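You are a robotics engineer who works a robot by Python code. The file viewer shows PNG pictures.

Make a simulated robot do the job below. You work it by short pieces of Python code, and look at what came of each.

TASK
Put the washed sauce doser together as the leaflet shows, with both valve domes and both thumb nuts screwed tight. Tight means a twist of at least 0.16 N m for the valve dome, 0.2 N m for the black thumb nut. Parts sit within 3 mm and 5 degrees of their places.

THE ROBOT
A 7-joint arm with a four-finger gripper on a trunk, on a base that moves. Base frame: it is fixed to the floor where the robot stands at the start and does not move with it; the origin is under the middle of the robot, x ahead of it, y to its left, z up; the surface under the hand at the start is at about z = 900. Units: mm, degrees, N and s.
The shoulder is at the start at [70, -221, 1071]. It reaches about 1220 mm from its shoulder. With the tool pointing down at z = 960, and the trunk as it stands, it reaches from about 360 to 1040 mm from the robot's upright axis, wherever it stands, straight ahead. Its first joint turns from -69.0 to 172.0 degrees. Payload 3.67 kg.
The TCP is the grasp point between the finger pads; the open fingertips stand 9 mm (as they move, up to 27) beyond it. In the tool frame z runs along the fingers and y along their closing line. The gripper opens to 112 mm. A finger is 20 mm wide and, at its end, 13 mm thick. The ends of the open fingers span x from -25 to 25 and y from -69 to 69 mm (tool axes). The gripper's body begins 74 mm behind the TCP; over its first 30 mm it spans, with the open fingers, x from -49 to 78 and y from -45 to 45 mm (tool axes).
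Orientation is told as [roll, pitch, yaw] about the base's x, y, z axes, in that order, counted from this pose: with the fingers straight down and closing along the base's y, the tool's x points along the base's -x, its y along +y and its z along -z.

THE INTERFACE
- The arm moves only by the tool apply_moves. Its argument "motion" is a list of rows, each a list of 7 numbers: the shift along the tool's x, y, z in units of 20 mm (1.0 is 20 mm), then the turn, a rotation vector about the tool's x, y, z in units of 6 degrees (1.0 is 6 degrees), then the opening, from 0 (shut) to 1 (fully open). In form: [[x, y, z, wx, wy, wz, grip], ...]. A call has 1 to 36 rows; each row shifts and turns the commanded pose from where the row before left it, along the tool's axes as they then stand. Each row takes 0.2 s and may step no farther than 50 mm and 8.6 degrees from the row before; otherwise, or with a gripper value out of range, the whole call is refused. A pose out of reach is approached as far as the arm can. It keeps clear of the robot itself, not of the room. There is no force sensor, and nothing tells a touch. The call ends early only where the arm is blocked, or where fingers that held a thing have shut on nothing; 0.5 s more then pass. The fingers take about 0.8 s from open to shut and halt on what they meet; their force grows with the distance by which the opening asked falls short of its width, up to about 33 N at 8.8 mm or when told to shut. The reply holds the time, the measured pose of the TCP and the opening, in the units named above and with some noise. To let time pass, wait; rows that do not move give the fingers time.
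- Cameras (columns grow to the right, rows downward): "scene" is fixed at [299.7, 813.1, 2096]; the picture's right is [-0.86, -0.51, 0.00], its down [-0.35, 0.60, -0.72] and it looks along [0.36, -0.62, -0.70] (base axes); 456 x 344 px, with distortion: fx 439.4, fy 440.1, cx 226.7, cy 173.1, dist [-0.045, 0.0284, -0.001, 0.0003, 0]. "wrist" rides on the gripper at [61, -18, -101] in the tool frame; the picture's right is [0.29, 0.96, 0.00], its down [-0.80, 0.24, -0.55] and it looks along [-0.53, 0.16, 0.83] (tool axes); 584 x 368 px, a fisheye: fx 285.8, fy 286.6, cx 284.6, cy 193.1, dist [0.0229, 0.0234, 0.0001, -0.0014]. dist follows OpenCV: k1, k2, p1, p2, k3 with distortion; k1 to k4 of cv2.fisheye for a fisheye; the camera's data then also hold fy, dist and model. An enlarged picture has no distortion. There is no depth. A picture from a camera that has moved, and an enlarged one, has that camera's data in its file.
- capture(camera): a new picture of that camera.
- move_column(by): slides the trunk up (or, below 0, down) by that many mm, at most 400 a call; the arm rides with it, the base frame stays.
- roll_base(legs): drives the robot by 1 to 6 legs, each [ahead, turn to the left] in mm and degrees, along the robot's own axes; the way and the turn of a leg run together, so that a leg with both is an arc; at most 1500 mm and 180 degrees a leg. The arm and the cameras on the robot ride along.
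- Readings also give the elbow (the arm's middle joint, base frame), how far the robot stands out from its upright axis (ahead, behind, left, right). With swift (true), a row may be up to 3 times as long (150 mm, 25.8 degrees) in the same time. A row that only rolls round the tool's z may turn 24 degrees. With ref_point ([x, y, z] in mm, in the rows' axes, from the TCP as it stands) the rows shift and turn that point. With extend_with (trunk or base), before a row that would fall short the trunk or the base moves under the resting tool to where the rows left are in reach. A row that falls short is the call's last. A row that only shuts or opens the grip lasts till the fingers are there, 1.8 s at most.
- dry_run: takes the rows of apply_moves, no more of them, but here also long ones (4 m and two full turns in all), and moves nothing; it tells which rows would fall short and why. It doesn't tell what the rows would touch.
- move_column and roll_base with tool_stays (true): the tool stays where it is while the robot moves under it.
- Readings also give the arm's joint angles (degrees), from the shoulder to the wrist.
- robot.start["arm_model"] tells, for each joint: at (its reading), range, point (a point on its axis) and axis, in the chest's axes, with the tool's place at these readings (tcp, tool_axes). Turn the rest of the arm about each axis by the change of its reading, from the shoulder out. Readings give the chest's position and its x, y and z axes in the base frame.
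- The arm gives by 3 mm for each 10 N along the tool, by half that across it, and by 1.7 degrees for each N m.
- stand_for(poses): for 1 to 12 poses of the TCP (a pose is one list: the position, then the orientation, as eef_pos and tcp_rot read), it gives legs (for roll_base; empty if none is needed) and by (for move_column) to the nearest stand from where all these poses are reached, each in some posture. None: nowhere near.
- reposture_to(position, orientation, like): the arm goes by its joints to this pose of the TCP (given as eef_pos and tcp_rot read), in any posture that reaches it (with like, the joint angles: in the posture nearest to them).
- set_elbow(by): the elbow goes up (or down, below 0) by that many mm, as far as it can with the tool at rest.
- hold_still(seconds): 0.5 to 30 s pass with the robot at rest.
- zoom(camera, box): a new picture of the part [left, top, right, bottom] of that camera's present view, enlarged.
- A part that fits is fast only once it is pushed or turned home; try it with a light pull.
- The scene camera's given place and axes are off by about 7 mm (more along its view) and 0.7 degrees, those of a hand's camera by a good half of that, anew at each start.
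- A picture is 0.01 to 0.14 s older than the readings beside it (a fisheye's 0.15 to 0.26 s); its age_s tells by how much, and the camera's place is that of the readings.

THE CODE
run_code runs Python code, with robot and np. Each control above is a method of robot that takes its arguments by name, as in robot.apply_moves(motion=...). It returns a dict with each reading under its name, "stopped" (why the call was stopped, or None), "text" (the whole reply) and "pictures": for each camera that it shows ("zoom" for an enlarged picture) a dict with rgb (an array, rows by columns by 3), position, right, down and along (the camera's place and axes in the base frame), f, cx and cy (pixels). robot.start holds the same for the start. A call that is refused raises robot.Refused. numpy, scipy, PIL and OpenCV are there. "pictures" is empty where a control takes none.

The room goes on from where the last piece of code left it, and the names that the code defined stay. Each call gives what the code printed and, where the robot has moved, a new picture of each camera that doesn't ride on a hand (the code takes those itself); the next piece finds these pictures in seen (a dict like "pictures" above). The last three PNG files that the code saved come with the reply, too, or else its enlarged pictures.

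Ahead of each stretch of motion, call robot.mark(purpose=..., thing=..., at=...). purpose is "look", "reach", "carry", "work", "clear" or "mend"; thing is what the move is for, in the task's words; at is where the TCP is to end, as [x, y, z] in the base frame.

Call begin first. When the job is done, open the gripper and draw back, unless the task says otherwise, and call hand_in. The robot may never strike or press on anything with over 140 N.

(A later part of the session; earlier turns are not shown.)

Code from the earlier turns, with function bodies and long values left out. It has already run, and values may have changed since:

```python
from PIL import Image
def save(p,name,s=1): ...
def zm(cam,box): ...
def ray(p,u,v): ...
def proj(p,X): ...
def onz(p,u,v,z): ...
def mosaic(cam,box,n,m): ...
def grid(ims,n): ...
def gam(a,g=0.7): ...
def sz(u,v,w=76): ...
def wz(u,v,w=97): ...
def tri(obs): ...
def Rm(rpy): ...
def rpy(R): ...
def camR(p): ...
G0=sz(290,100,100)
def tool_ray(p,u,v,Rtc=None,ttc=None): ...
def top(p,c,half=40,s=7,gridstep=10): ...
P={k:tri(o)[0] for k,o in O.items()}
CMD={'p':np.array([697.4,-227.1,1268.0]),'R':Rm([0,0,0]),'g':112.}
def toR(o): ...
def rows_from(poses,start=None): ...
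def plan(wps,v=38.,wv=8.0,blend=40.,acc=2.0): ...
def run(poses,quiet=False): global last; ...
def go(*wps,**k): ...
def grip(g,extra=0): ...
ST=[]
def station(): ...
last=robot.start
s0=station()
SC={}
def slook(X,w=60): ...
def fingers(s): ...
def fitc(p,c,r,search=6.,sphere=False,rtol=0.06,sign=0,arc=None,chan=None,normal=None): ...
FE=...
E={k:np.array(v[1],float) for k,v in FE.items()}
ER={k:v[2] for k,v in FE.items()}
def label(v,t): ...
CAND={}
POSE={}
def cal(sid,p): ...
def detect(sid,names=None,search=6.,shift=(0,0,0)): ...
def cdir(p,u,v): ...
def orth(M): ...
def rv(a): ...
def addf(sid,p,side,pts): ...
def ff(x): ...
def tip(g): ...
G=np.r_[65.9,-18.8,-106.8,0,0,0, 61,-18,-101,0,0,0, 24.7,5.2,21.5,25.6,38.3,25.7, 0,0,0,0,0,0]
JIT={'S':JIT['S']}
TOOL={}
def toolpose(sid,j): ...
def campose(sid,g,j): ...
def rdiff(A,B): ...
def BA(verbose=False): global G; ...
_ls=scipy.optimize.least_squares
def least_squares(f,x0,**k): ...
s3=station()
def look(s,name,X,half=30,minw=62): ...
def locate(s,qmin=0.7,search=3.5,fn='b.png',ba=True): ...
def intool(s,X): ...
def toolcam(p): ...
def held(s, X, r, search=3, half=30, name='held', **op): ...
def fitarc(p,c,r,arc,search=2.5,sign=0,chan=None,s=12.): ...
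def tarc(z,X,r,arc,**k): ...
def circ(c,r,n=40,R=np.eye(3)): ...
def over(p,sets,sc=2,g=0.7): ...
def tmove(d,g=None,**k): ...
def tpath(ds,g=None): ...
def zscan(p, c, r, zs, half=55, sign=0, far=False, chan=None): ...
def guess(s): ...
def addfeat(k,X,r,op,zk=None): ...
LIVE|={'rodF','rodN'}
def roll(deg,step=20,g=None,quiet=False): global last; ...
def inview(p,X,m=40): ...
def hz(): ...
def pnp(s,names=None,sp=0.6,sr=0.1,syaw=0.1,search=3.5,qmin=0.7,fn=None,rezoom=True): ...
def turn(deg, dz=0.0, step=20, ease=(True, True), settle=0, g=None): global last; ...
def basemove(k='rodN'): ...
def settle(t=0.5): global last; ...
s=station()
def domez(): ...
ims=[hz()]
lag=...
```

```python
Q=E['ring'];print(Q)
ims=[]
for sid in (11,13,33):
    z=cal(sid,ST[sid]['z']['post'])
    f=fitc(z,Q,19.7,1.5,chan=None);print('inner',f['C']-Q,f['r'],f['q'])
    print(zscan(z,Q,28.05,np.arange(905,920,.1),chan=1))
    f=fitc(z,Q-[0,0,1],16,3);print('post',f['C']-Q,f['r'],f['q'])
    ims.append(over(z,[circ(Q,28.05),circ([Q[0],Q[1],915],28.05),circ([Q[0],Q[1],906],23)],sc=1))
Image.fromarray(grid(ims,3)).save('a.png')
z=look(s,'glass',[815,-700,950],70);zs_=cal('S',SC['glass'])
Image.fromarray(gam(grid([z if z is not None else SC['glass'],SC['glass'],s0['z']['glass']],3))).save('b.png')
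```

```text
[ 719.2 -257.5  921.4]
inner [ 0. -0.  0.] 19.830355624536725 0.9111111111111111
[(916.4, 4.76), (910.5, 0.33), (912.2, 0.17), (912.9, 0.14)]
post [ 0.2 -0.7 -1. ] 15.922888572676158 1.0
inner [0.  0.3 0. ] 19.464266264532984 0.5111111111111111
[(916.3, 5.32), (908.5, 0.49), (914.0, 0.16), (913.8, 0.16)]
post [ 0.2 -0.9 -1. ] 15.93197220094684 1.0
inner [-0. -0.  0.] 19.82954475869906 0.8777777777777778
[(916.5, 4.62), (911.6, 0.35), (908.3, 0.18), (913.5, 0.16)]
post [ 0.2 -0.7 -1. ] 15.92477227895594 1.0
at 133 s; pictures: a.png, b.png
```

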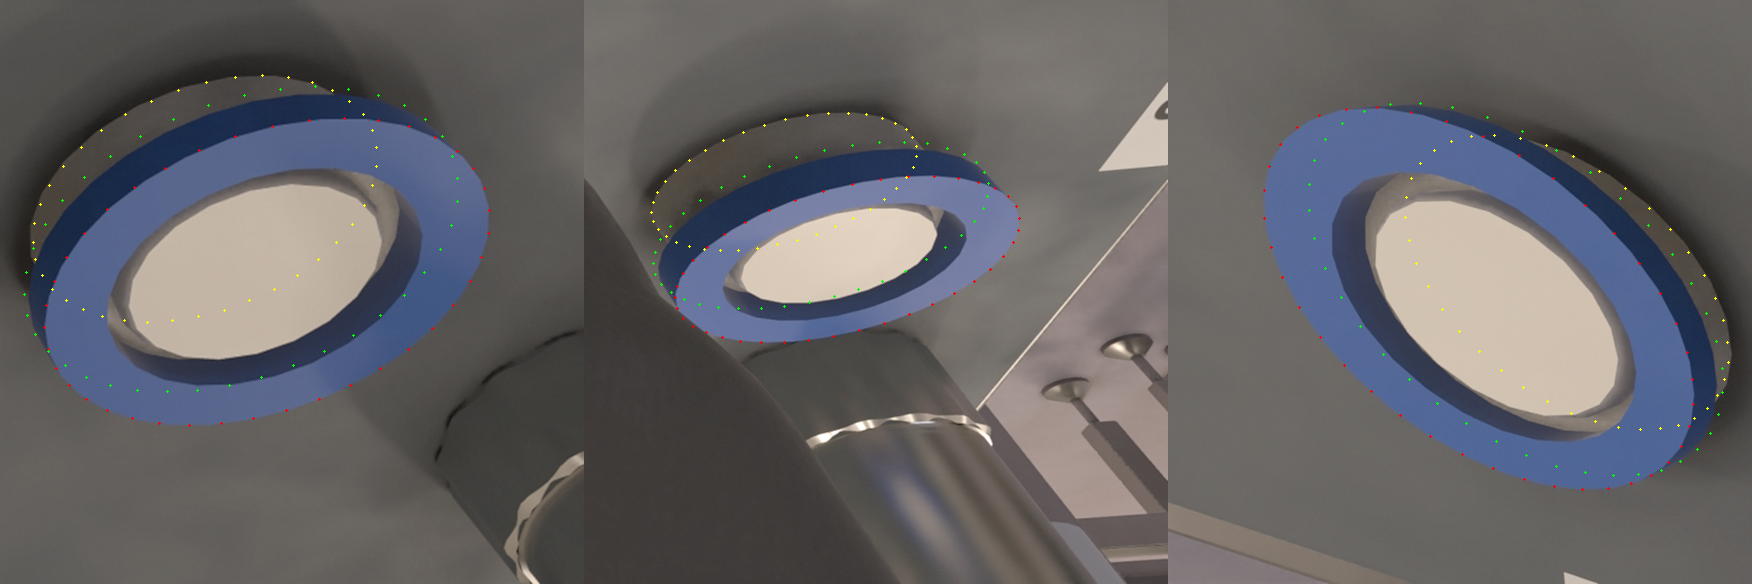

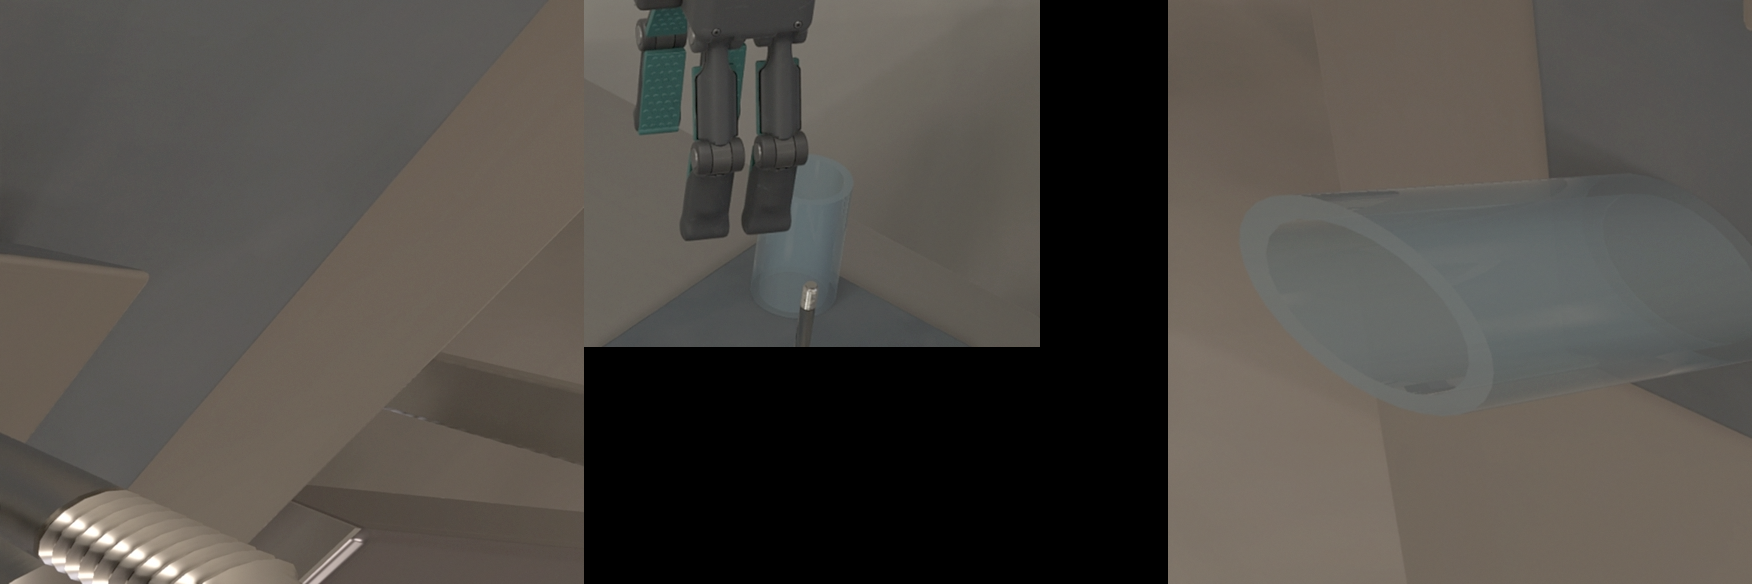

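```python
def toolpt(p,sid,u,v,axis,val):
    o,d=ray(cal('S',p),u,v);t,R=TOOL[sid];o=R.T@(o-t);d=R.T@d;return o+d*(val-o[axis])/d[axis]
print('back box low corner',toolpt(G0,0,361/2.5,357/2.5,0,-49),'top',toolpt(G0,0,370/2.5,243/2.5,0,-49),toolpt(G0,0,420/2.5,195/2.5,0,-49))
for y in (30,35,38,42): print(y,'body corners',toolpt(G0,0,400/2.5,452/2.5,1,y),toolpt(G0,0,590/2.5,512/2.5,1,y),'screws',toolpt(G0,0,417/2.5,432/2.5,1,y),toolpt(G0,0,552/2.5,475/2.5,1,y))
p,R=TOOL[s['id']];H1=slook(p+[0,0,60],64);sH1=s['id']
Image.fromarray(over(cal('S',H1),[],sc=2.5,g=0.55)).save('a.png')
```

```text
back box low corner [-49.   11.4 -82. ] top [ -49.    12.2 -117.4] [ -49.   -17.9 -115.4]
30 body corners [-27.6  30.  -70.6] [ 26.6  30.  -71.3] screws [-23.4  30.  -78.4] [ 15.   30.  -78.7]
35 body corners [-25.5  35.  -74.4] [ 28.4  35.  -75.1] screws [-21.3  35.  -82.1] [ 16.9  35.  -82.4]
38 body corners [-24.2  38.  -76.6] [ 29.5  38.  -77.4] screws [-20.1  38.  -84.3] [ 18.   38.  -84.7]
42 body corners [-22.6  42.  -79.6] [ 30.9  42.  -80.4] screws [-18.4  42.  -87.3] [ 19.5  42.  -87.6]
at 133 s; pictures: a.png
```

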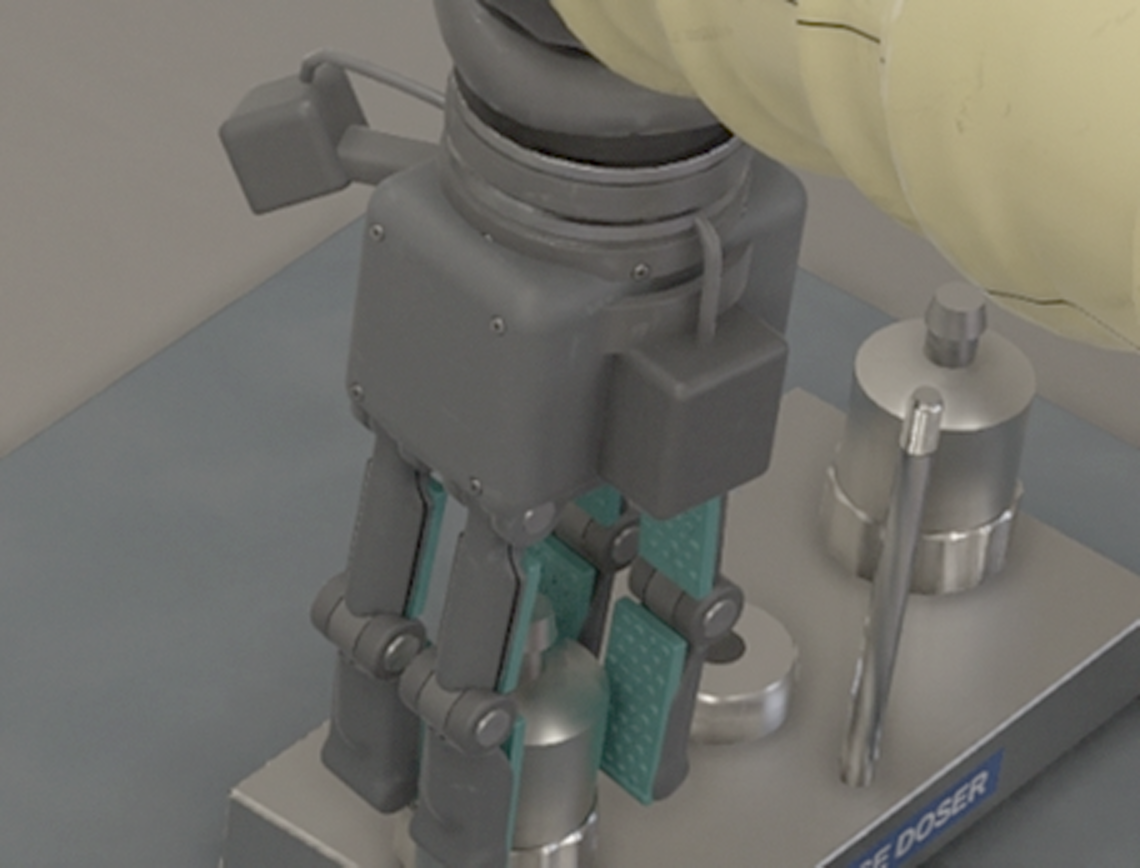

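```python
for q in ((662,519),(768,471),(684,388),(787,343)): print(q,toolpt(H1,sH1,q[0]/2.5,q[1]/2.5,0,-49),toolpt(H1,sH1,q[0]/2.5,q[1]/2.5,0,-47))
print('box root',toolpt(H1,sH1,603/2.5,478/2.5,0,-28))
print('knuckle centres',toolpt(H1,sH1,490/2.5,722/2.5,0,-25),toolpt(H1,sH1,721/2.5,613/2.5,0,-25),'edge',toolpt(H1,sH1,742/2.5,603/2.5,0,-25),toolpt(H1,sH1,470/2.5,732/2.5,0,-25))
print('cam low',toolpt(H1,sH1,257/2.5,213/2.5,0,72))
print(E['rodF'],E['rodN'],np.linalg.norm(E['rodF']-E['rodN'])/2,np.degrees(np.arctan2(*(E['rodF']-E['rodN'])[1::-1])))
```

```text
(662, 519) [-49.  -51.8 -97.5] [-47.  -46.9 -93.3]
(768, 471) [-49.    0.5 -75.4] [-47.    5.6 -71.1]
(684, 388) [ -49.   -51.4 -131.1] [ -47.   -46.6 -127.1]
(787, 343) [ -49.    -1.2 -110.4] [ -47.     3.8 -106.3]
box root [-28.  -35.6 -87.5]
knuckle centres [-25.  -67.6 -41.9] [-25.   48.1   7.8] edge [-25.   59.3  12.6] [-25.  -76.9 -45.8]
cam low [ 72.   -7.  -93.6]
[ 753.7 -535.6 1046.4] [ 672.3 -514.8 1046.4] 42.009089124071565 -14.333563056503136
at 133 s; pictures: none, as the robot has not moved
```

```python
s['z'].pop('glass',None)
s=ST[-1];sH1=s['id']
for q in ((662,519),(768,471),(684,388),(787,343)): print(q,toolpt(H1,sH1,q[0]/2.5,q[1]/2.5,0,-49),toolpt(H1,sH1,q[0]/2.5,q[1]/2.5,0,-47))
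print('box root',toolpt(H1,sH1,603/2.5,478/2.5,0,-28))
print('knuckle centres',toolpt(H1,sH1,490/2.5,722/2.5,0,-25),toolpt(H1,sH1,721/2.5,613/2.5,0,-25),'edge',toolpt(H1,sH1,742/2.5,603/2.5,0,-25),toolpt(H1,sH1,470/2.5,732/2.5,0,-25))
print('root pivot',toolpt(H1,sH1,537/2.5,521/2.5,0,-26))
print('cam low',toolpt(H1,sH1,257/2.5,213/2.5,0,72))
```

```text
(662, 519) [-49.  -15.3 -85.2] [-47.  -13.1 -82.8]
(768, 471) [-49.   14.3 -84.5] [-47.   16.5 -82.1]
(684, 388) [ -49.   -15.1 -119.4] [ -47.   -12.9 -117.2]
(787, 343) [ -49.    13.3 -118.6] [ -47.    15.5 -116.3]
box root [-28.  -12.2 -80.6]
knuckle centres [-25.  -31.9 -20.9] [-25.   34.2 -20. ] edge [-25.   40.4 -20. ] [-25.  -37.5 -20.8]
root pivot [-26.  -27.8 -74.9]
cam low [ 72.  -24.4 -92.4]
at 133 s; pictures: none, as the robot has not moved
```

```python
def go(*wps,hold=0,**k):
    ps=plan(wps,**k);return run(ps+[ps[-1]]*hold)
robot.mark(purpose='clear',thing='second valve dome',at=[732,-449,1060])
grip(56)
Q=E['ring']
robot.mark(purpose='reach',thing='blue sealing ring',at=[Q[0],Q[1],942.4])
go(([*CMD['p'][:2],1070],160,58),([Q[0],Q[1],1040],-115,70),([Q[0],Q[1],942.6],-105,70),v=36,blend=30,hold=3)
addfeat('domeL',[*E['sockL'][:2],1007.3],5.52,{})
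s=station();pnp(s);print(intool(s,E['ring']))
C,C2,f=held(s,intool(s,E['ring']),28.05,half=45,chan=1,sign=1)
save(s['w'],'a.png',2);save(slook(E['spig']+[0,0,30],70),'c.png',2)
print([basemove(k) for k in ('rodN','rodF','spig','domeL','domeR')])
```

```text
t 134.0 cmd [ 732.2 -449.1  984.7] [  0.   0. 154.] | err [-0.3 -1.5  0.5] [-0.2  0.   0.1] grip 56.6
t 138.1 cmd [ 719.2 -257.5  942.6] [   0.    0. -105.] | err [ 0.2  0.2 -0.1] [-0.1 -0.1  0.1] grip 70.5
station 38 cam in read tool [  60.7  -18.3 -101.6] in cmd tool [  61.1  -18.2 -101.4] rot diff read [-0.06, 0.17, -0.08] cmd [0.04, 0.07, -0.18]
pnp ['ph1', 'ph2', 'ring'] true-cmd [0.83, -0.13, 0.48, -0.11, 0.16, 0.14] cost 1.7 tcp [720.07, -257.65, 943.08]
[-0.  -0.8 21.7]
held [-0.03, -0.73, 21.71] r 28.0 q 0.96 by size [-0.15, -0.7, 21.94]
[array([-3.3,  4.2]), array([-3.9, -0.6]), array([-0.4,  0.5]), array([-3. ,  4.2]), array([-1.5, -2.1])]
at 138 s; pictures: scene, a.png, c.png
```

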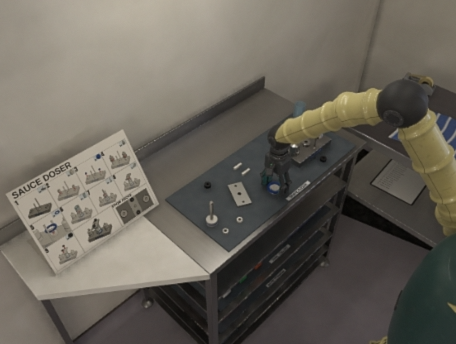

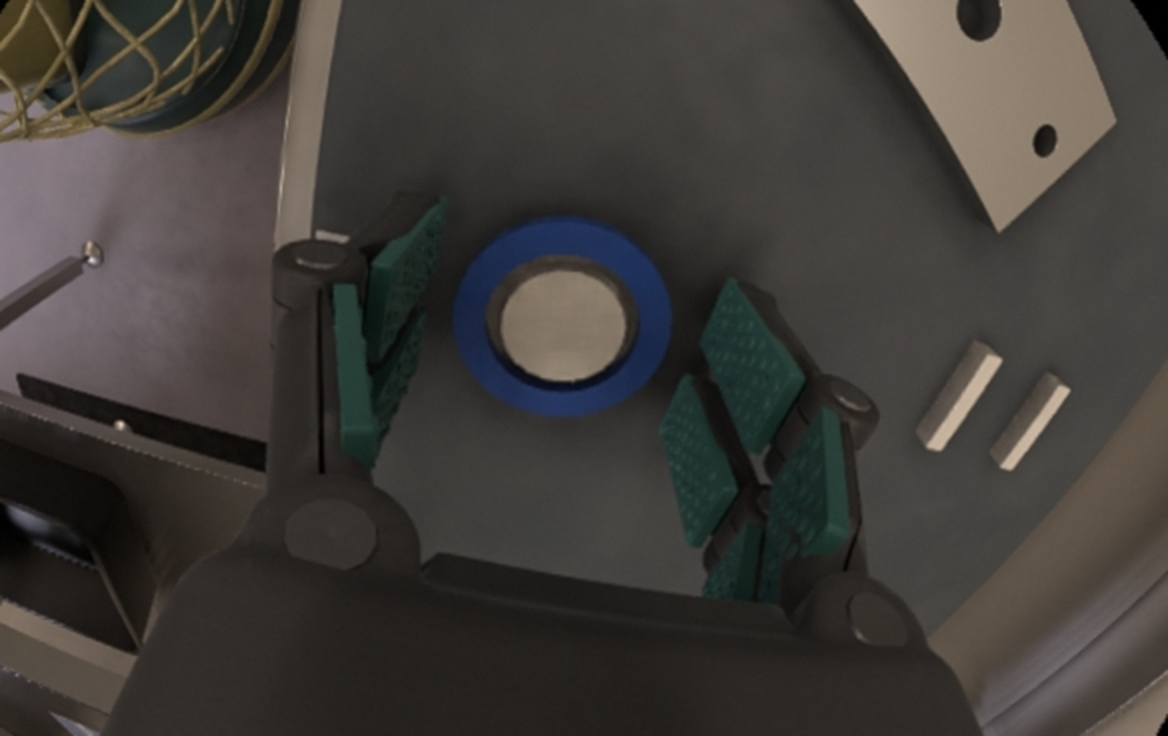

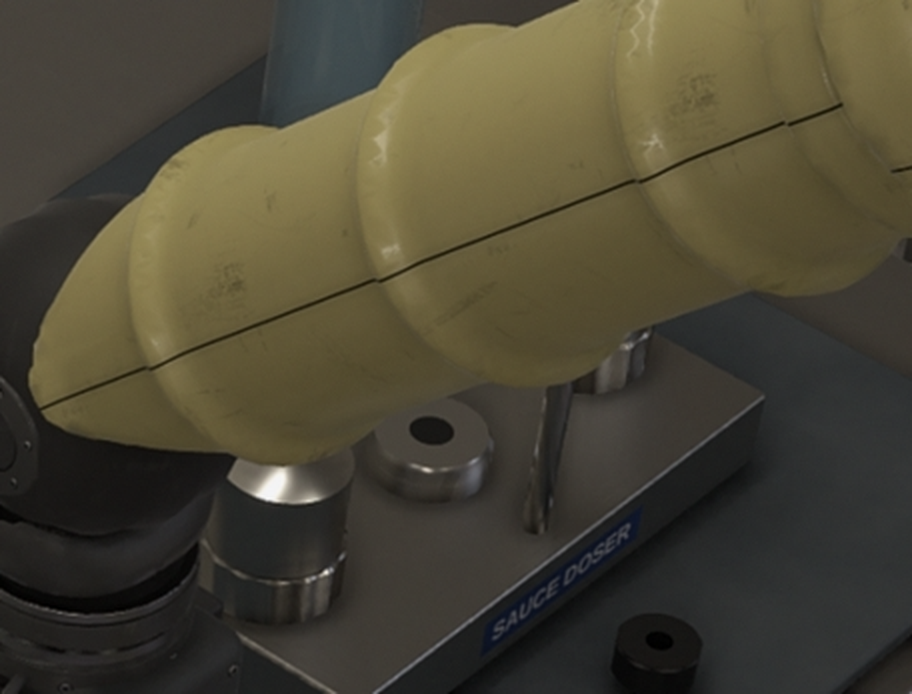

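```python
LIVE.discard('ring')
tpath([[0,-0.5,1.4]],63);grip(49)
s=station();C,C2,f=held(s,[0,0,20.5],28.05,half=45,chan=1,sign=1)
assert 52<last['grip_width']<57 and f['q']>0.5 and abs(C2[2]-20.5)<2
Q=E['spig']
robot.mark(purpose='carry',thing='blue sealing ring',at=[Q[0],Q[1],965])
go(([*CMD['p'][:2],1100],-95),([Q[0],Q[1],1115],-14.3),([Q[0],Q[1],1082],-14.3),v=36,blend=45,hold=3)
s=station();pnp(s,fn='b.png');print([intool(s,E[k]) for k in ('spig','rodF','rodN')])
C,C2,f=held(s,[0,0,20.5],28.05,half=45,chan=1,sign=1)
save(s['w'],'a.png',2);save(slook(E['spig']+[0,0,60],80),'c.png',2)
print([(k,basemove(k).round(2).tolist(),CAND['S',k]['q']) for k in ('rodN','rodF','spig','domeL','domeR')])
```

```text
t 138.8 cmd [ 718.8 -257.4  941.2] [   0.    0. -105.] | err [-0.8 -0.8  0.6] [-0.2 -0.1  0.1] grip 62.6
t 139.4 cmd [ 718.8 -257.4  941.2] [   0.    0. -105.] | err [-0.1 -0.   1.2] [-0.2 -0.1  0.1] grip 53.5
station 39 cam in read tool [  61.3  -18.6 -101.7] in cmd tool [  61.4  -18.4 -102.9] rot diff read [-0.1, 0.23, -0.08] cmd [0.1, 0.13, -0.18]
held [0.01, -0.0, 20.5] r 28.14 q 0.8 by size [0.22, -0.06, 20.08]
t 143.5 cmd [ 713.  -525.2 1082. ] [  0.    0.  -14.3] | err [ 0.2 -1.4  0.1] [-0.1  0.3 -0.2] grip 53.5
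station 40 cam in read tool [  62.3  -18.7 -101.5] in cmd tool [  61.3  -19.7 -102. ] rot diff read [-0.16, 0.1, -0.07] cmd [-0.06, 0.4, 0.13]
pnp ['domeL', 'nut1', 'nut2', 'ph1', 'ph2', 'ph3', 'rodF', 'sr1'] true-cmd [-0.58, -1.65, 0.18, -0.12, 0.24, -0.18] cost 19.7 tcp [712.44, -526.81, 1082.18]
[array([ -0.6,   2.1, 131.6]), array([-42.3,   1.9,  35.6]), array([41.7,  1.7, 35.9])]
held [0.35, -0.43, 20.5] r 28.49 q 0.48 by size [1.35, -0.71, 18.55]
[('rodN', [-0.27, 0.81], np.float64(0.6666666666666666)), ('rodF', [3.5, -3.64], np.float64(0.34444444444444444)), ('spig', [-0.37, 0.55], np.float64(0.8555555555555555)), ('domeL', [0.45, -0.29], np.float64(0.6777777777777778)), ('domeR', [-0.86, 0.15], np.float64(0.6888888888888889))]
at 144 s; pictures: scene, b.png, a.png, c.png
```

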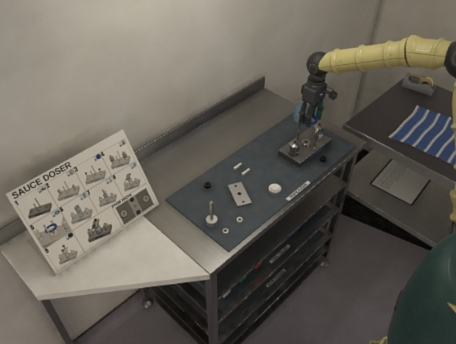

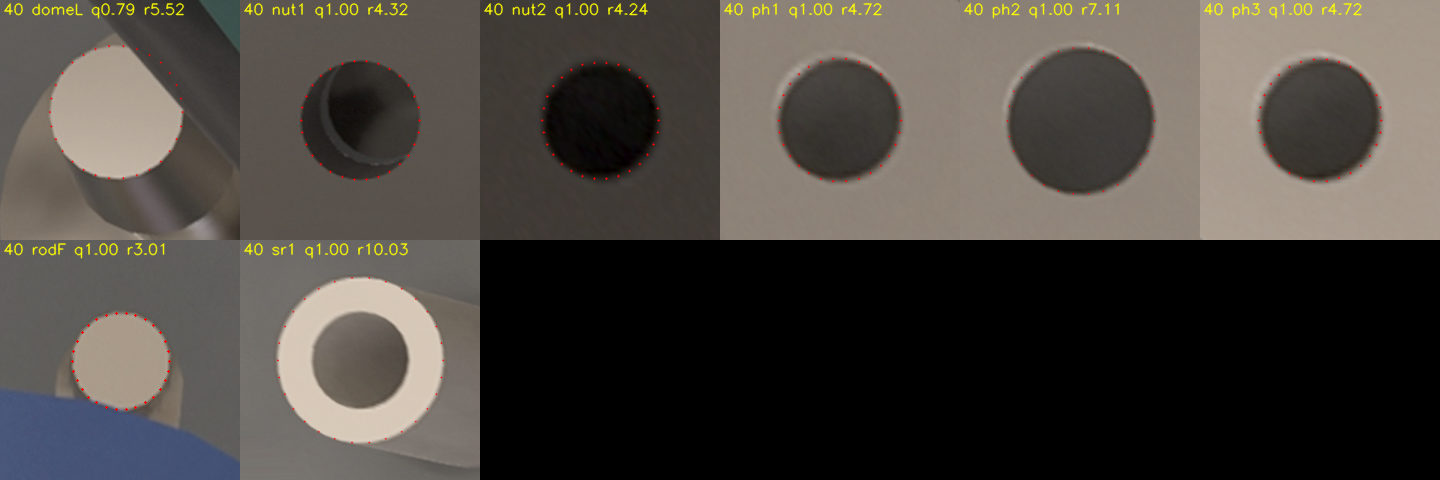

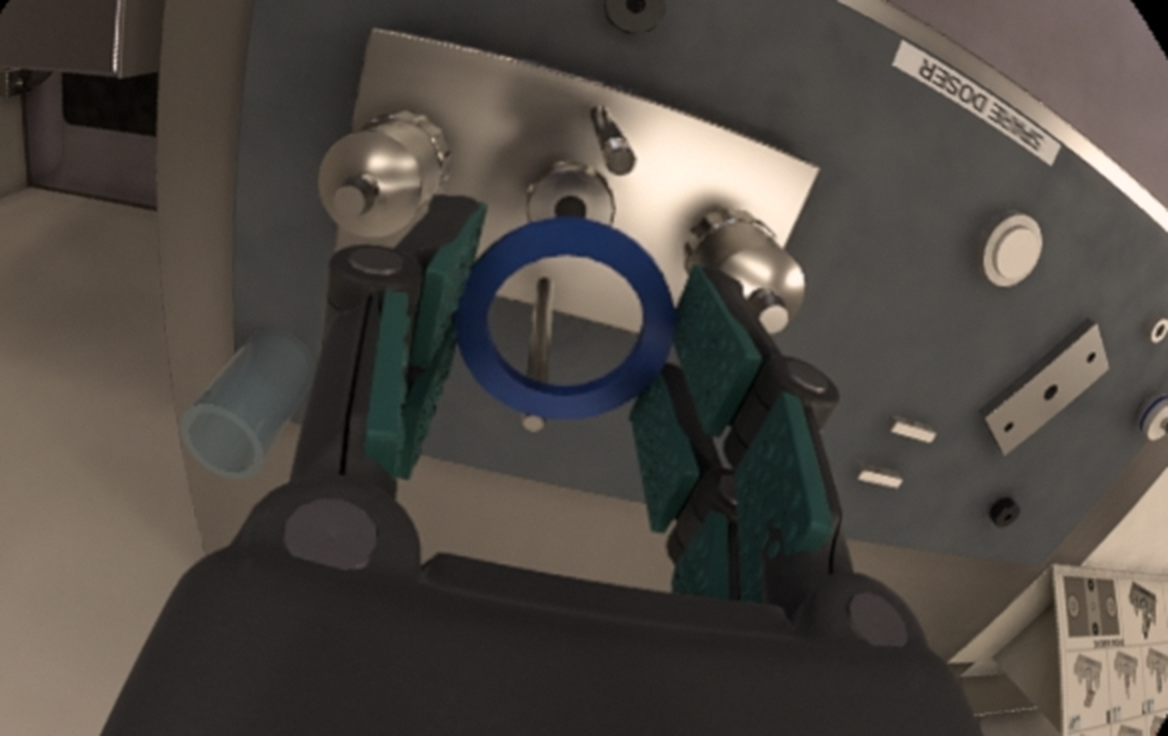

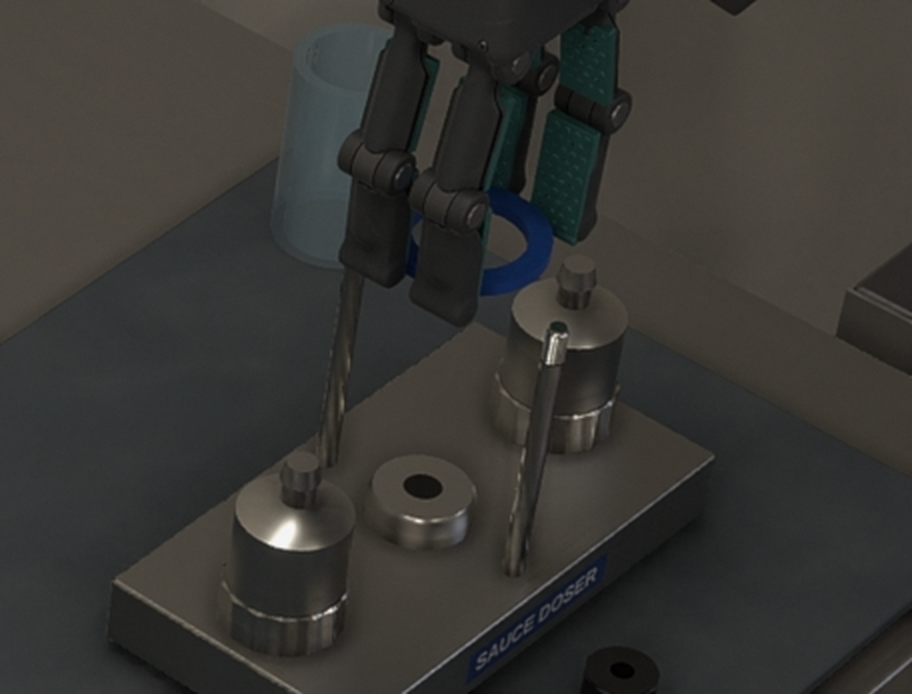

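```python
BASEF=['sockL','sockR','holeL','holeR','spig','rodF','rodN','domeL','domeR','seatL','seatR']
def rebase(s,scene=('spig','rodN','rodF','domeL','domeR'),qmin=0.5,search=2.5):
    sid=s['id'];ob=[];vs=[]
    for k in sorted(LIVE):
        v=detect(sid,[k],search)
        if v and CAND[(sid,k)]['q']>(qmin if k in BASEF else 0.8) and abs(CAND[(sid,k)]['r']/ER[k]-1)<0.02: ob.append((sid,k,CAND[(sid,k)]));vs+=v
    for k in scene:
        SC[k]=slook(P[k]);v=detect('S',[k],search)
        if v and CAND['S',k]['q']>0.55 and abs(CAND['S',k]['r']/ER[k]-1)<0.04: ob.append(('S',k,CAND['S',k]));vs+=v
    c0=E['spig'].copy();JIT.pop(sid);guess(s);j0=JIT[sid].copy()
    def mv(X,b): return c0+rv([0,0,b[2]])@(X-c0)+[b[0],b[1],0]
    def f(x,raw=False):
        j,b=x[:6],x[6:];r=[(j[:3]-j0[:3])/0.6,(j[3:]-j0[3:])/0.1,b[:3]/3,b[3:]/0.3];rr=[]
        for i,k,o in ob:
            t,Rc=POSE['S'] if i=='S' else campose(sid,G,j);X=mv(E[k],b) if k in BASEF else E[k]
            if k in('domeL','domeR'): X=X+[0,0,b[3]]
            c=Rc.T@(X-t);L=np.linalg.norm(c);sg=(0.05 if o['q']>0.85 else 0.1)*(2.5 if i=='S' else 1)*max(1,L/300 if i!='S' else 1);r+=[(c-o['d']*L)/sg,[(o['a']*L-ER[k])/sg]];rr.append((i,k,round(float(np.linalg.norm(c-o['d']*L)),2)))
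        return rr if raw else np.concatenate(r)
    so=_ls(f,np.r_[j0,0,0,0,0],loss='soft_l1',f_scale=2.);JIT[sid]=so.x[:6];guess(s);b=so.x[6:]
    print('base shift',b.round(2).tolist(),'true-cmd',so.x[:6].round(2).tolist(),'cost',round(so.cost,1),f(so.x,True))
    for k in BASEF:
        E[k]=mv(E[k],b)+([0,0,b[3]] if k in('domeL','domeR') else 0)
        if k in P: P[k]=E[k].copy()
    return vs
FE['rodF'][3]['rtol']=0.04;FE['rodN'][3]['rtol']=0.04
vs=rebase(s);Image.fromarray(grid(vs,6)).save('b.png')
print([intool(s,E[k]) for k in ('spig','rodF','rodN')])
z=s['z']['held']
fs=[tarc(z,[0,0,20.1],28.05,(200,330),chan=1),tarc(z,[0,0,25.1],28.05,(50,160),chan=1),tarc(z,[0,0,20.1],19.83,(30,160),chan=1),tarc(z,[0,0,25.1],19.83,(210,340),chan=1)]
s40=s
zg=look(s,'glass',[815,-700,955],65);SC['glass']=slook([815,-700,950],60)
X,e=tri([(cal(s['id'],s['w']),223/2,439/2),(cal(0,s0['z']['glass']),204,305)]);print(X,e)
addfeat('glass',X,23.5,{'rtol':0.1});Image.fromarray(grid(detect(s['id'],['glass'],4)+detect(0,['glass'],4)+detect('S',['glass'],4)+[gam(zg['rgb'])],4)).save('a.png')
print([(CAND[i,'glass']['C'],CAND[i,'glass']['r']) for i in (s['id'],0,'S')])
```

```text
base shift [-0.25, 0.24, -0.47, 0.25] true-cmd [-0.66, -1.73, -0.14, -0.08, 0.23, -0.19] cost 4.8 [(40, 'domeL', 0.02), (40, 'domeR', 0.04), (40, 'nut1', 0.01), (40, 'nut2', 0.02), (40, 'ph1', 0.01), (40, 'ph2', 0.08), (40, 'ph3', 0.02), (40, 'rodF', 0.01), (40, 'spig', 0.0), (40, 'sr1', 0.04), ('S', 'spig', 0.22), ('S', 'rodN', 0.13), ('S', 'domeL', 0.04), ('S', 'domeR', 0.07)]
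[array([ -0.4,   2.3, 131.3]), array([-42. ,   1.8,  35.3]), array([42. ,  2.3, 35.6])]
arc r 28.05 [0.2, -0.26, 20.1] q 1.0
arc r 28.05 [0.25, -0.03, 25.1] q 0.88
arc r 19.83 [0.47, 0.13, 20.1] q 0.9
arc r 19.83 [0.1, -0.2, 25.1] q 1.0
[ 818.8 -703.2  984.7] [0.8, 0.8]
[(array([ 821.3, -704.8,  984.7]), np.float64(25.140113175994912)), (array([ 820.8, -705.5,  984.7]), np.float64(25.052967244056457)), (array([ 815.5, -707.5,  984.7]), np.float64(24.59691422912928))]
at 144 s; pictures: b.png
```

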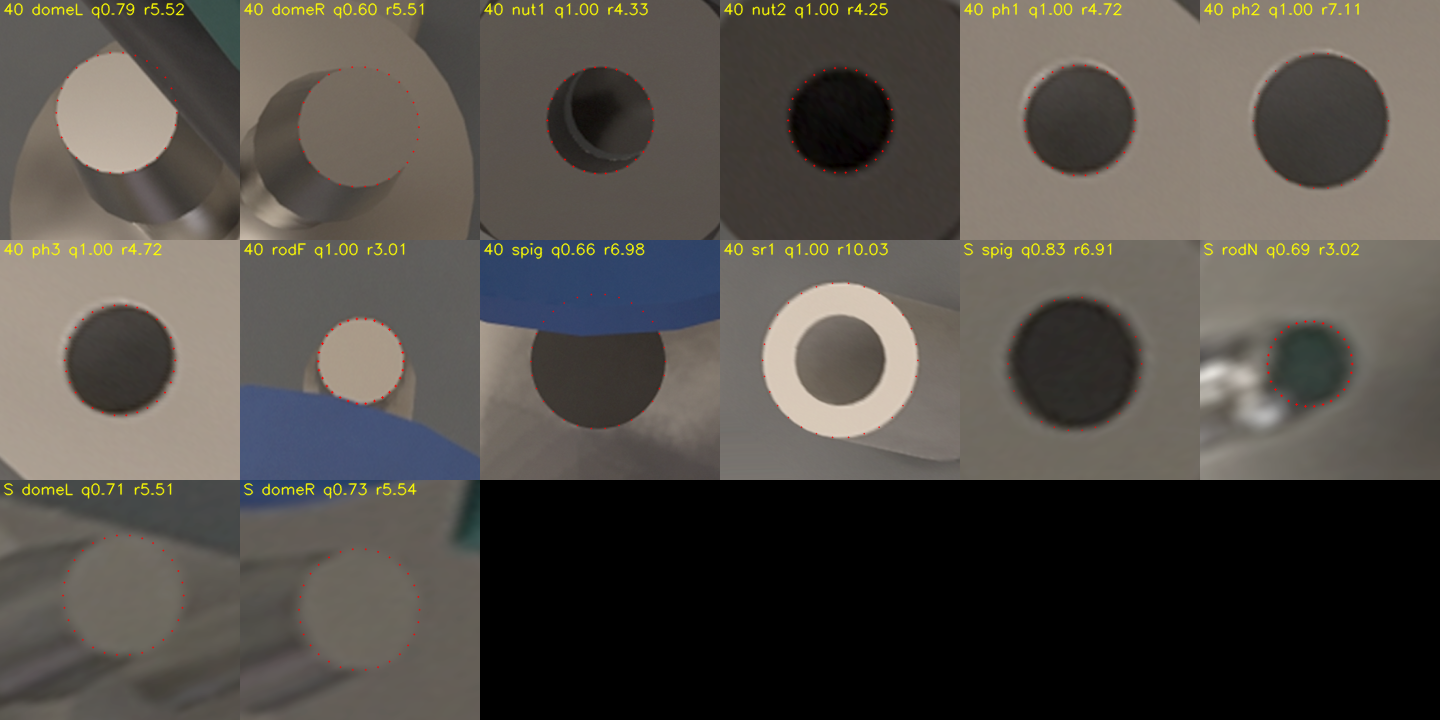

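```python
LIVE.discard('glass')
YB=float(np.degrees(np.arctan2(*(E['rodF']-E['rodN'])[1::-1])));print(YB)
Q=E['spig'];tg=Q[:2]+[0.5,1.0]
go(([*tg,1060],YB),([*tg,980.5],YB),v=22,blend=8,hold=3)
s=station();pnp(s,qmin=0.55);T=intool(s,E['spig']);print(T,intool(s,E['rodF']),intool(s,E['domeL']),intool(s,E['domeR']))
z=look(s,'held',CMD['p']-[0,0,22],45);tarc(z,[0,0,20.1],28.05,(200,330),chan=1)
save(s['w'],'a.png',2);save(slook(E['spig']+[0,0,60],70),'c.png',2)
```

```text
-14.798841229010458
t 145.6 cmd [ 713.3 -523.9  980.5] [  0.    0.  -14.8] | err [0.7 0.7 1.8] [-0.1  0.3  0.3] grip 53.5
station 41 cam in read tool [  62.6  -19.  -100.8] in cmd tool [  61.4  -18.3 -103. ] rot diff read [0.05, -0.05, -0.09] cmd [0.15, 0.25, -0.39]
pnp ['domeL', 'domeR', 'nut1', 'nut2', 'ph1', 'ph2', 'rodN', 'spig'] true-cmd [0.26, 0.0, 0.19, -0.06, 0.22, 0.28] cost 16.1 tcp [713.53, -523.92, 980.69]
[ 0.4 -1.1 30.1] [-41.3  -1.5 -65.9] [  0.2  76.8 -27. ] [  1.  -79.2 -26.7]
arc r 28.05 [0.22, -0.26, 20.1] q 0.92
at 146 s; pictures: scene, a.png, c.png
```

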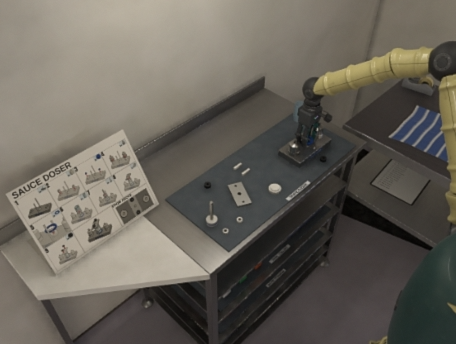

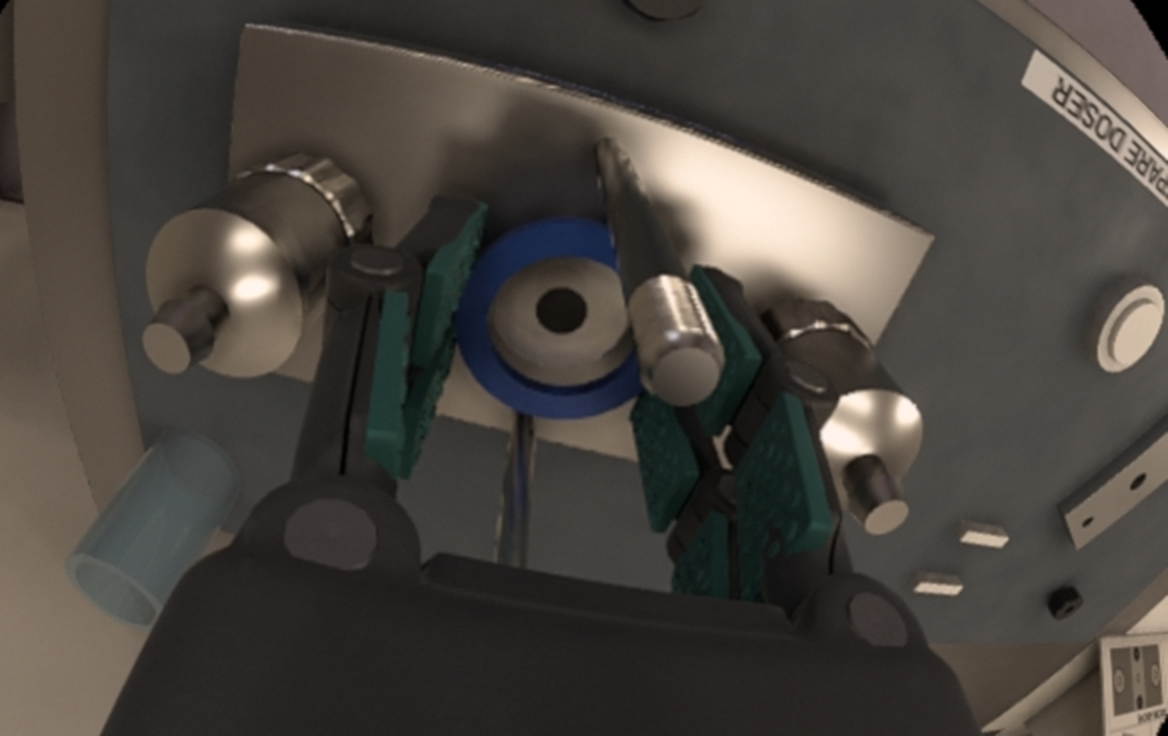

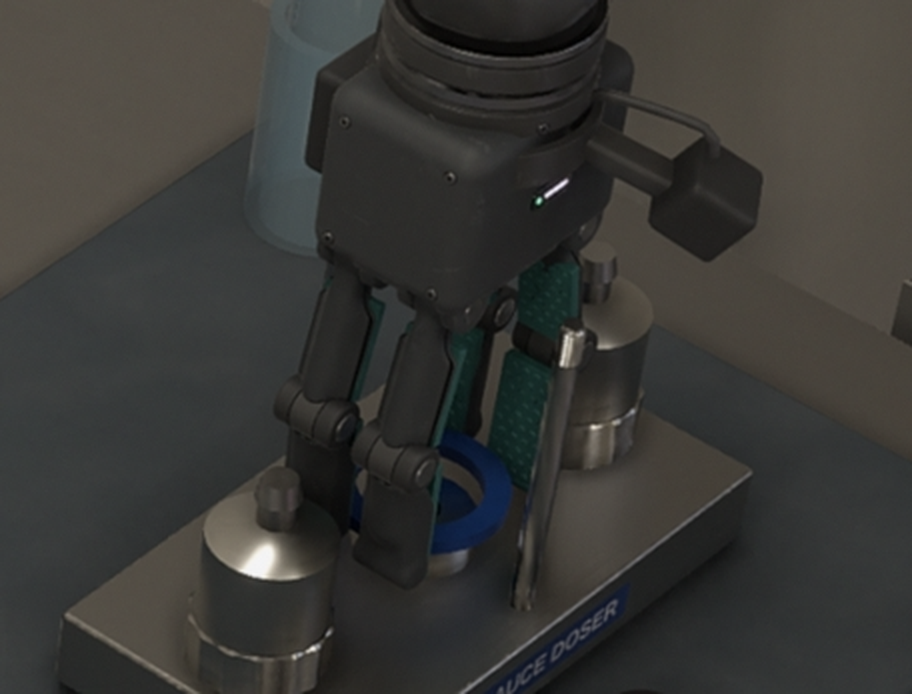

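```python
s41=s;look(s,'glass',[820,-704,955],65)
tpath([[0.2,-0.8,2],[0.2,-0.8,5],[0.2,-0.8,8.5],[0.2,-0.8,12],[0.2,-0.8,14.7],[0.2,-0.8,16.3]])
s=station();pnp(s,['spig','rodN','domeL','domeR'],qmin=0.55);T=intool(s,E['spig']);print(T)
z=look(s,'held',CMD['p']-[0,0,22],45);tarc(z,[0,0,20.1],28.05,(200,330),chan=1)
save(z,'a.png');save(slook(E['spig']+[0,0,60],70),'c.png',2)
```

```text
t 147.3 cmd [ 712.9 -524.6  964.2] [  0.    0.  -14.8] | err [ 0.8 -0.5  0.8] [-0.1  0.2  0.3] grip 53.5
station 42 cam in read tool [  62.5  -19.6 -102.2] in cmd tool [  61.1  -19.9 -103.3] rot diff read [-0.19, 0.14, -0.12] cmd [-0.09, 0.34, -0.42]
pnp ['domeL', 'domeR', 'rodN', 'spig'] true-cmd [0.77, -0.09, 0.86, -0.08, 0.21, 0.29] cost 3.1 tcp [713.64, -524.74, 965.06]
[ 0.8 -0.4 14.5]
arc r 28.05 [0.16, -0.21, 20.1] q 0.98
at 147 s; pictures: scene, a.png, c.png
```

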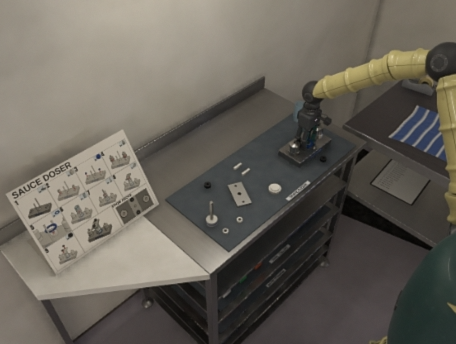

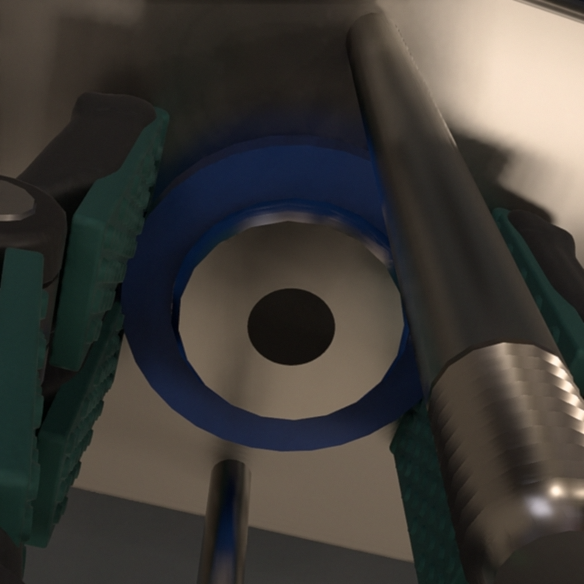

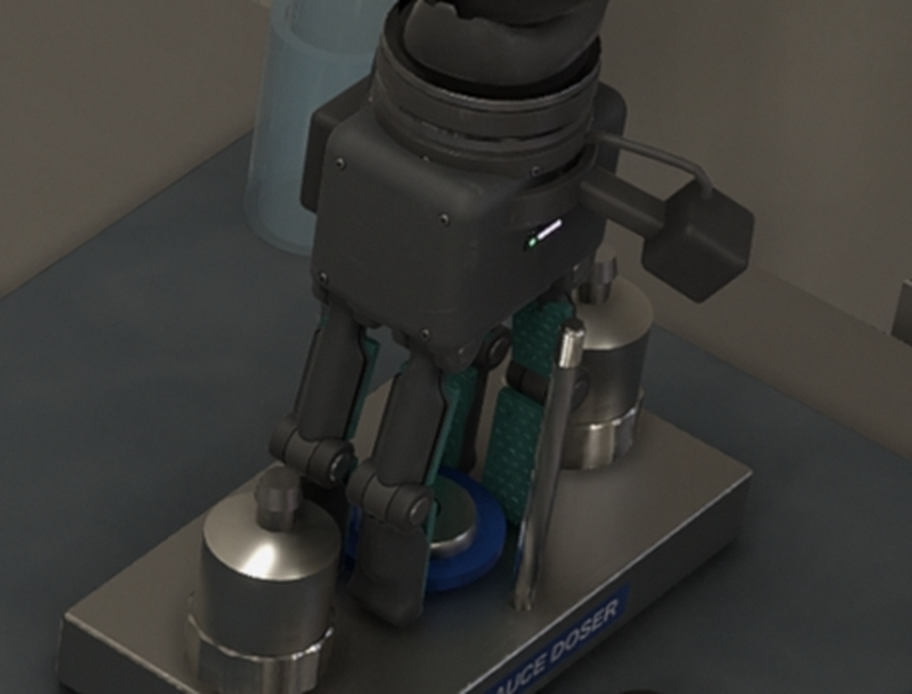

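```python
robot.mark(purpose='clear',thing='blue sealing ring',at=[713,-525,1100])
tpath([[0.3,0,0.7]]);grip(61,extra=2)
s=station();pnp(s,['spig','rodN','domeL','domeR'],qmin=0.55);T=intool(s,[*E['spig'][:2],942.1]);print(T)
z=look(s,'held',CMD['p']-[0,0,22],45);tarc(z,T,28.05,(200,330),chan=1)
save(z,'a.png')
E['glass']=np.array([821.,-705,984.7]);ER['glass']=25.1;FE['glass'][3]['rtol']=0.04
for it in range(2):
    vs=sum([detect(i,['glass'],3) for i in (0,40,41,'S')],[])
    ob=[(cal(i,ST[i]['z']['glass']),*proj(cal(i,ST[i]['z']['glass']),CAND[i,'glass']['C'])[0]) for i in (0,40,41)]
    E['glass'],e=tri(ob);print(E['glass'],e,[(CAND[i,'glass']['r'].round(2),CAND[i,'glass']['q'].round(2)) for i in (0,40,41,'S')])
zg=cal(40,s40['z']['glass']);f=fitc(zg,E['glass'],20.3,1.5,rtol=0.08);print('inner',f['r'],f['q'],f['C']-E['glass'])
Image.fromarray(grid(vs+[f['vis']],5)).save('b.png')
Image.fromarray(over(zg,[circ(E['glass'],25),circ([*E['glass'][:2],906.2],25)],g=.6)).save('c.png')
print('spigot side',[(r,zscan(cal(3,s3['z']['spig']),[713.0,-525.2],r,np.arange(933,951,.1))[:3]) for r in (18.5,19,19.5)])
```

```text
t 147.6 cmd [ 712.6 -524.6  963.5] [  0.    0.  -14.8] | err [ 0.9 -0.6  1.4] [ 0.  -0.1  0.2] grip 53.5
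t 148.6 cmd [ 712.6 -524.6  963.5] [  0.    0.  -14.8] | err [ 0.3 -0.   1. ] [ 0.  -0.1  0.2] grip 60.4
station 43 cam in read tool [  60.6  -18.3 -101.5] in cmd tool [  60.4  -18.5 -102.4] rot diff read [-0.07, 0.19, -0.12] cmd [-0.07, 0.09, -0.32]
pnp ['domeL', 'domeR', 'rodN', 'spig'] true-cmd [0.33, -0.3, 0.39, -0.03, -0.01, 0.19] cost 1.9 tcp [712.91, -524.87, 963.89]
[ 0.1 -0.1 21.8]
arc r 28.05 [0.16, 0.57, 21.79] q 0.98
[ 820.1 -703.6  986.1] [0.1, 0.0, 0.1] [(np.float64(25.06), np.float64(0.98)), (np.float64(25.13), np.float64(0.98)), (np.float64(25.29), np.float64(0.64)), (np.float64(25.2), np.float64(0.31))]
[ 820.1 -703.6  986.1] [0.1, 0.0, 0.0] [(np.float64(24.97), np.float64(0.97)), (np.float64(24.97), np.float64(0.98)), (np.float64(24.92), np.float64(0.66)), (np.float64(25.15), np.float64(0.31))]
inner 19.85365949292228 0.9 [-0.   0.1  0. ]
spigot side [(18.5, [(936.5, 1.59), (950.7, 0.82), (948.8, 0.76)]), (19, [(937.0, 1.92), (949.3, 0.76), (948.4, 0.66)]), (19.5, [(937.6, 2.11), (949.8, 0.76), (948.9, 0.67)])]
at 149 s; pictures: scene, a.png, b.png, c.png
```

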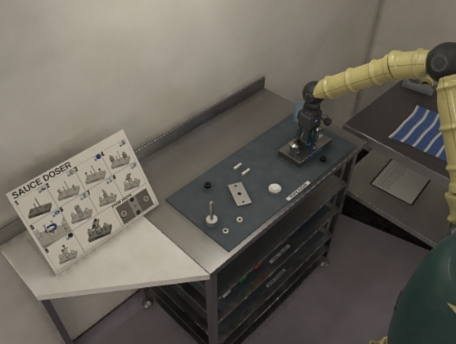

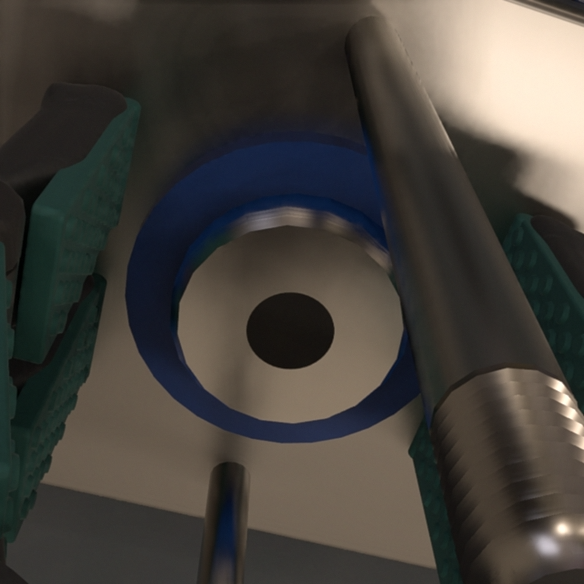

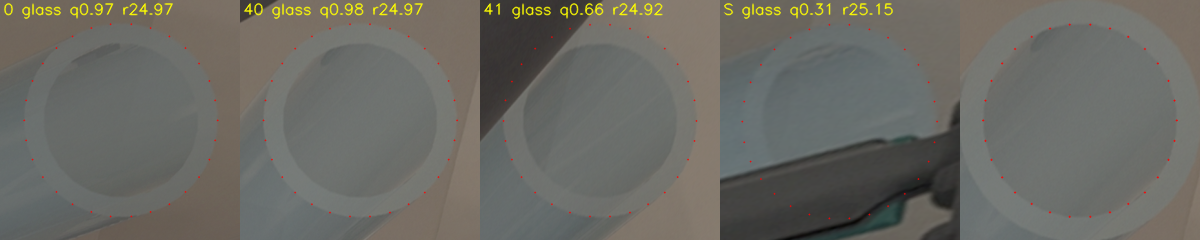

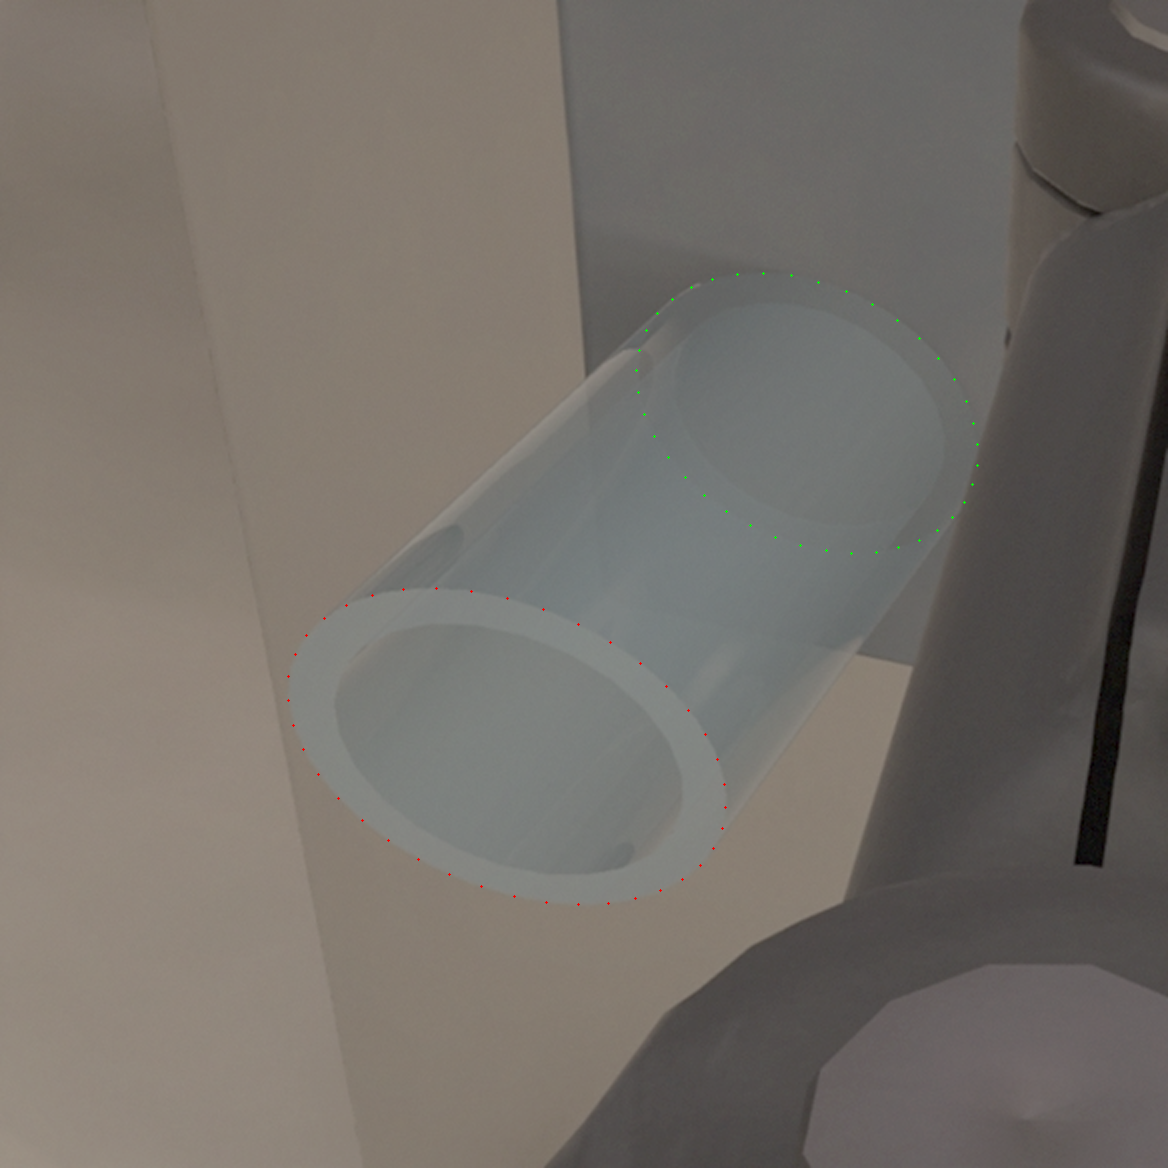

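```python
Q=E['glass'];P['glass']=Q.copy();LIVE.add('glass')
robot.mark(purpose='reach',thing='glass cylinder',at=[Q[0],Q[1],983])
go(([*CMD['p'][:2],1115],YB,61),([Q[0]-.3,Q[1],1095],YB,66),([Q[0]-.3,Q[1],983],YB,66),v=32,blend=30,hold=2)
s=station();look(s,'glass',Q,40);pnp(s,['glass'],qmin=0.5,rezoom=False);T=intool(s,E['glass']);print(T)
C,C2,f=held(s,T,24.97,half=45)
save(s['w'],'a.png',2);save(slook(E['spig']+[0,0,30],60),'c.png',2)
```

```text
t 152.6 cmd [ 819.8 -703.6  983. ] [  0.    0.  -14.8] | err [-0.6 -0.9 -0.5] [-0.1 -0.2  0.2] grip 66.5
station 44 cam in read tool [  61.9  -18.2 -100.5] in cmd tool [ 62.6 -19.2 -99.8] rot diff read [-0.1, 0.32, -0.2] cmd [-0.0, 0.12, -0.4]
pnp ['glass'] true-cmd [-0.54, -1.18, -0.94, -0.11, -0.1, 0.23] cost 0.7 tcp [819.25, -704.82, 982.06]
[-0.5  1.3 -4. ]
held [-0.5, 1.38, -4.02] r 25.1 q 0.83 by size [-0.15, 1.28, -4.56]
at 153 s; pictures: scene, a.png, c.png
```

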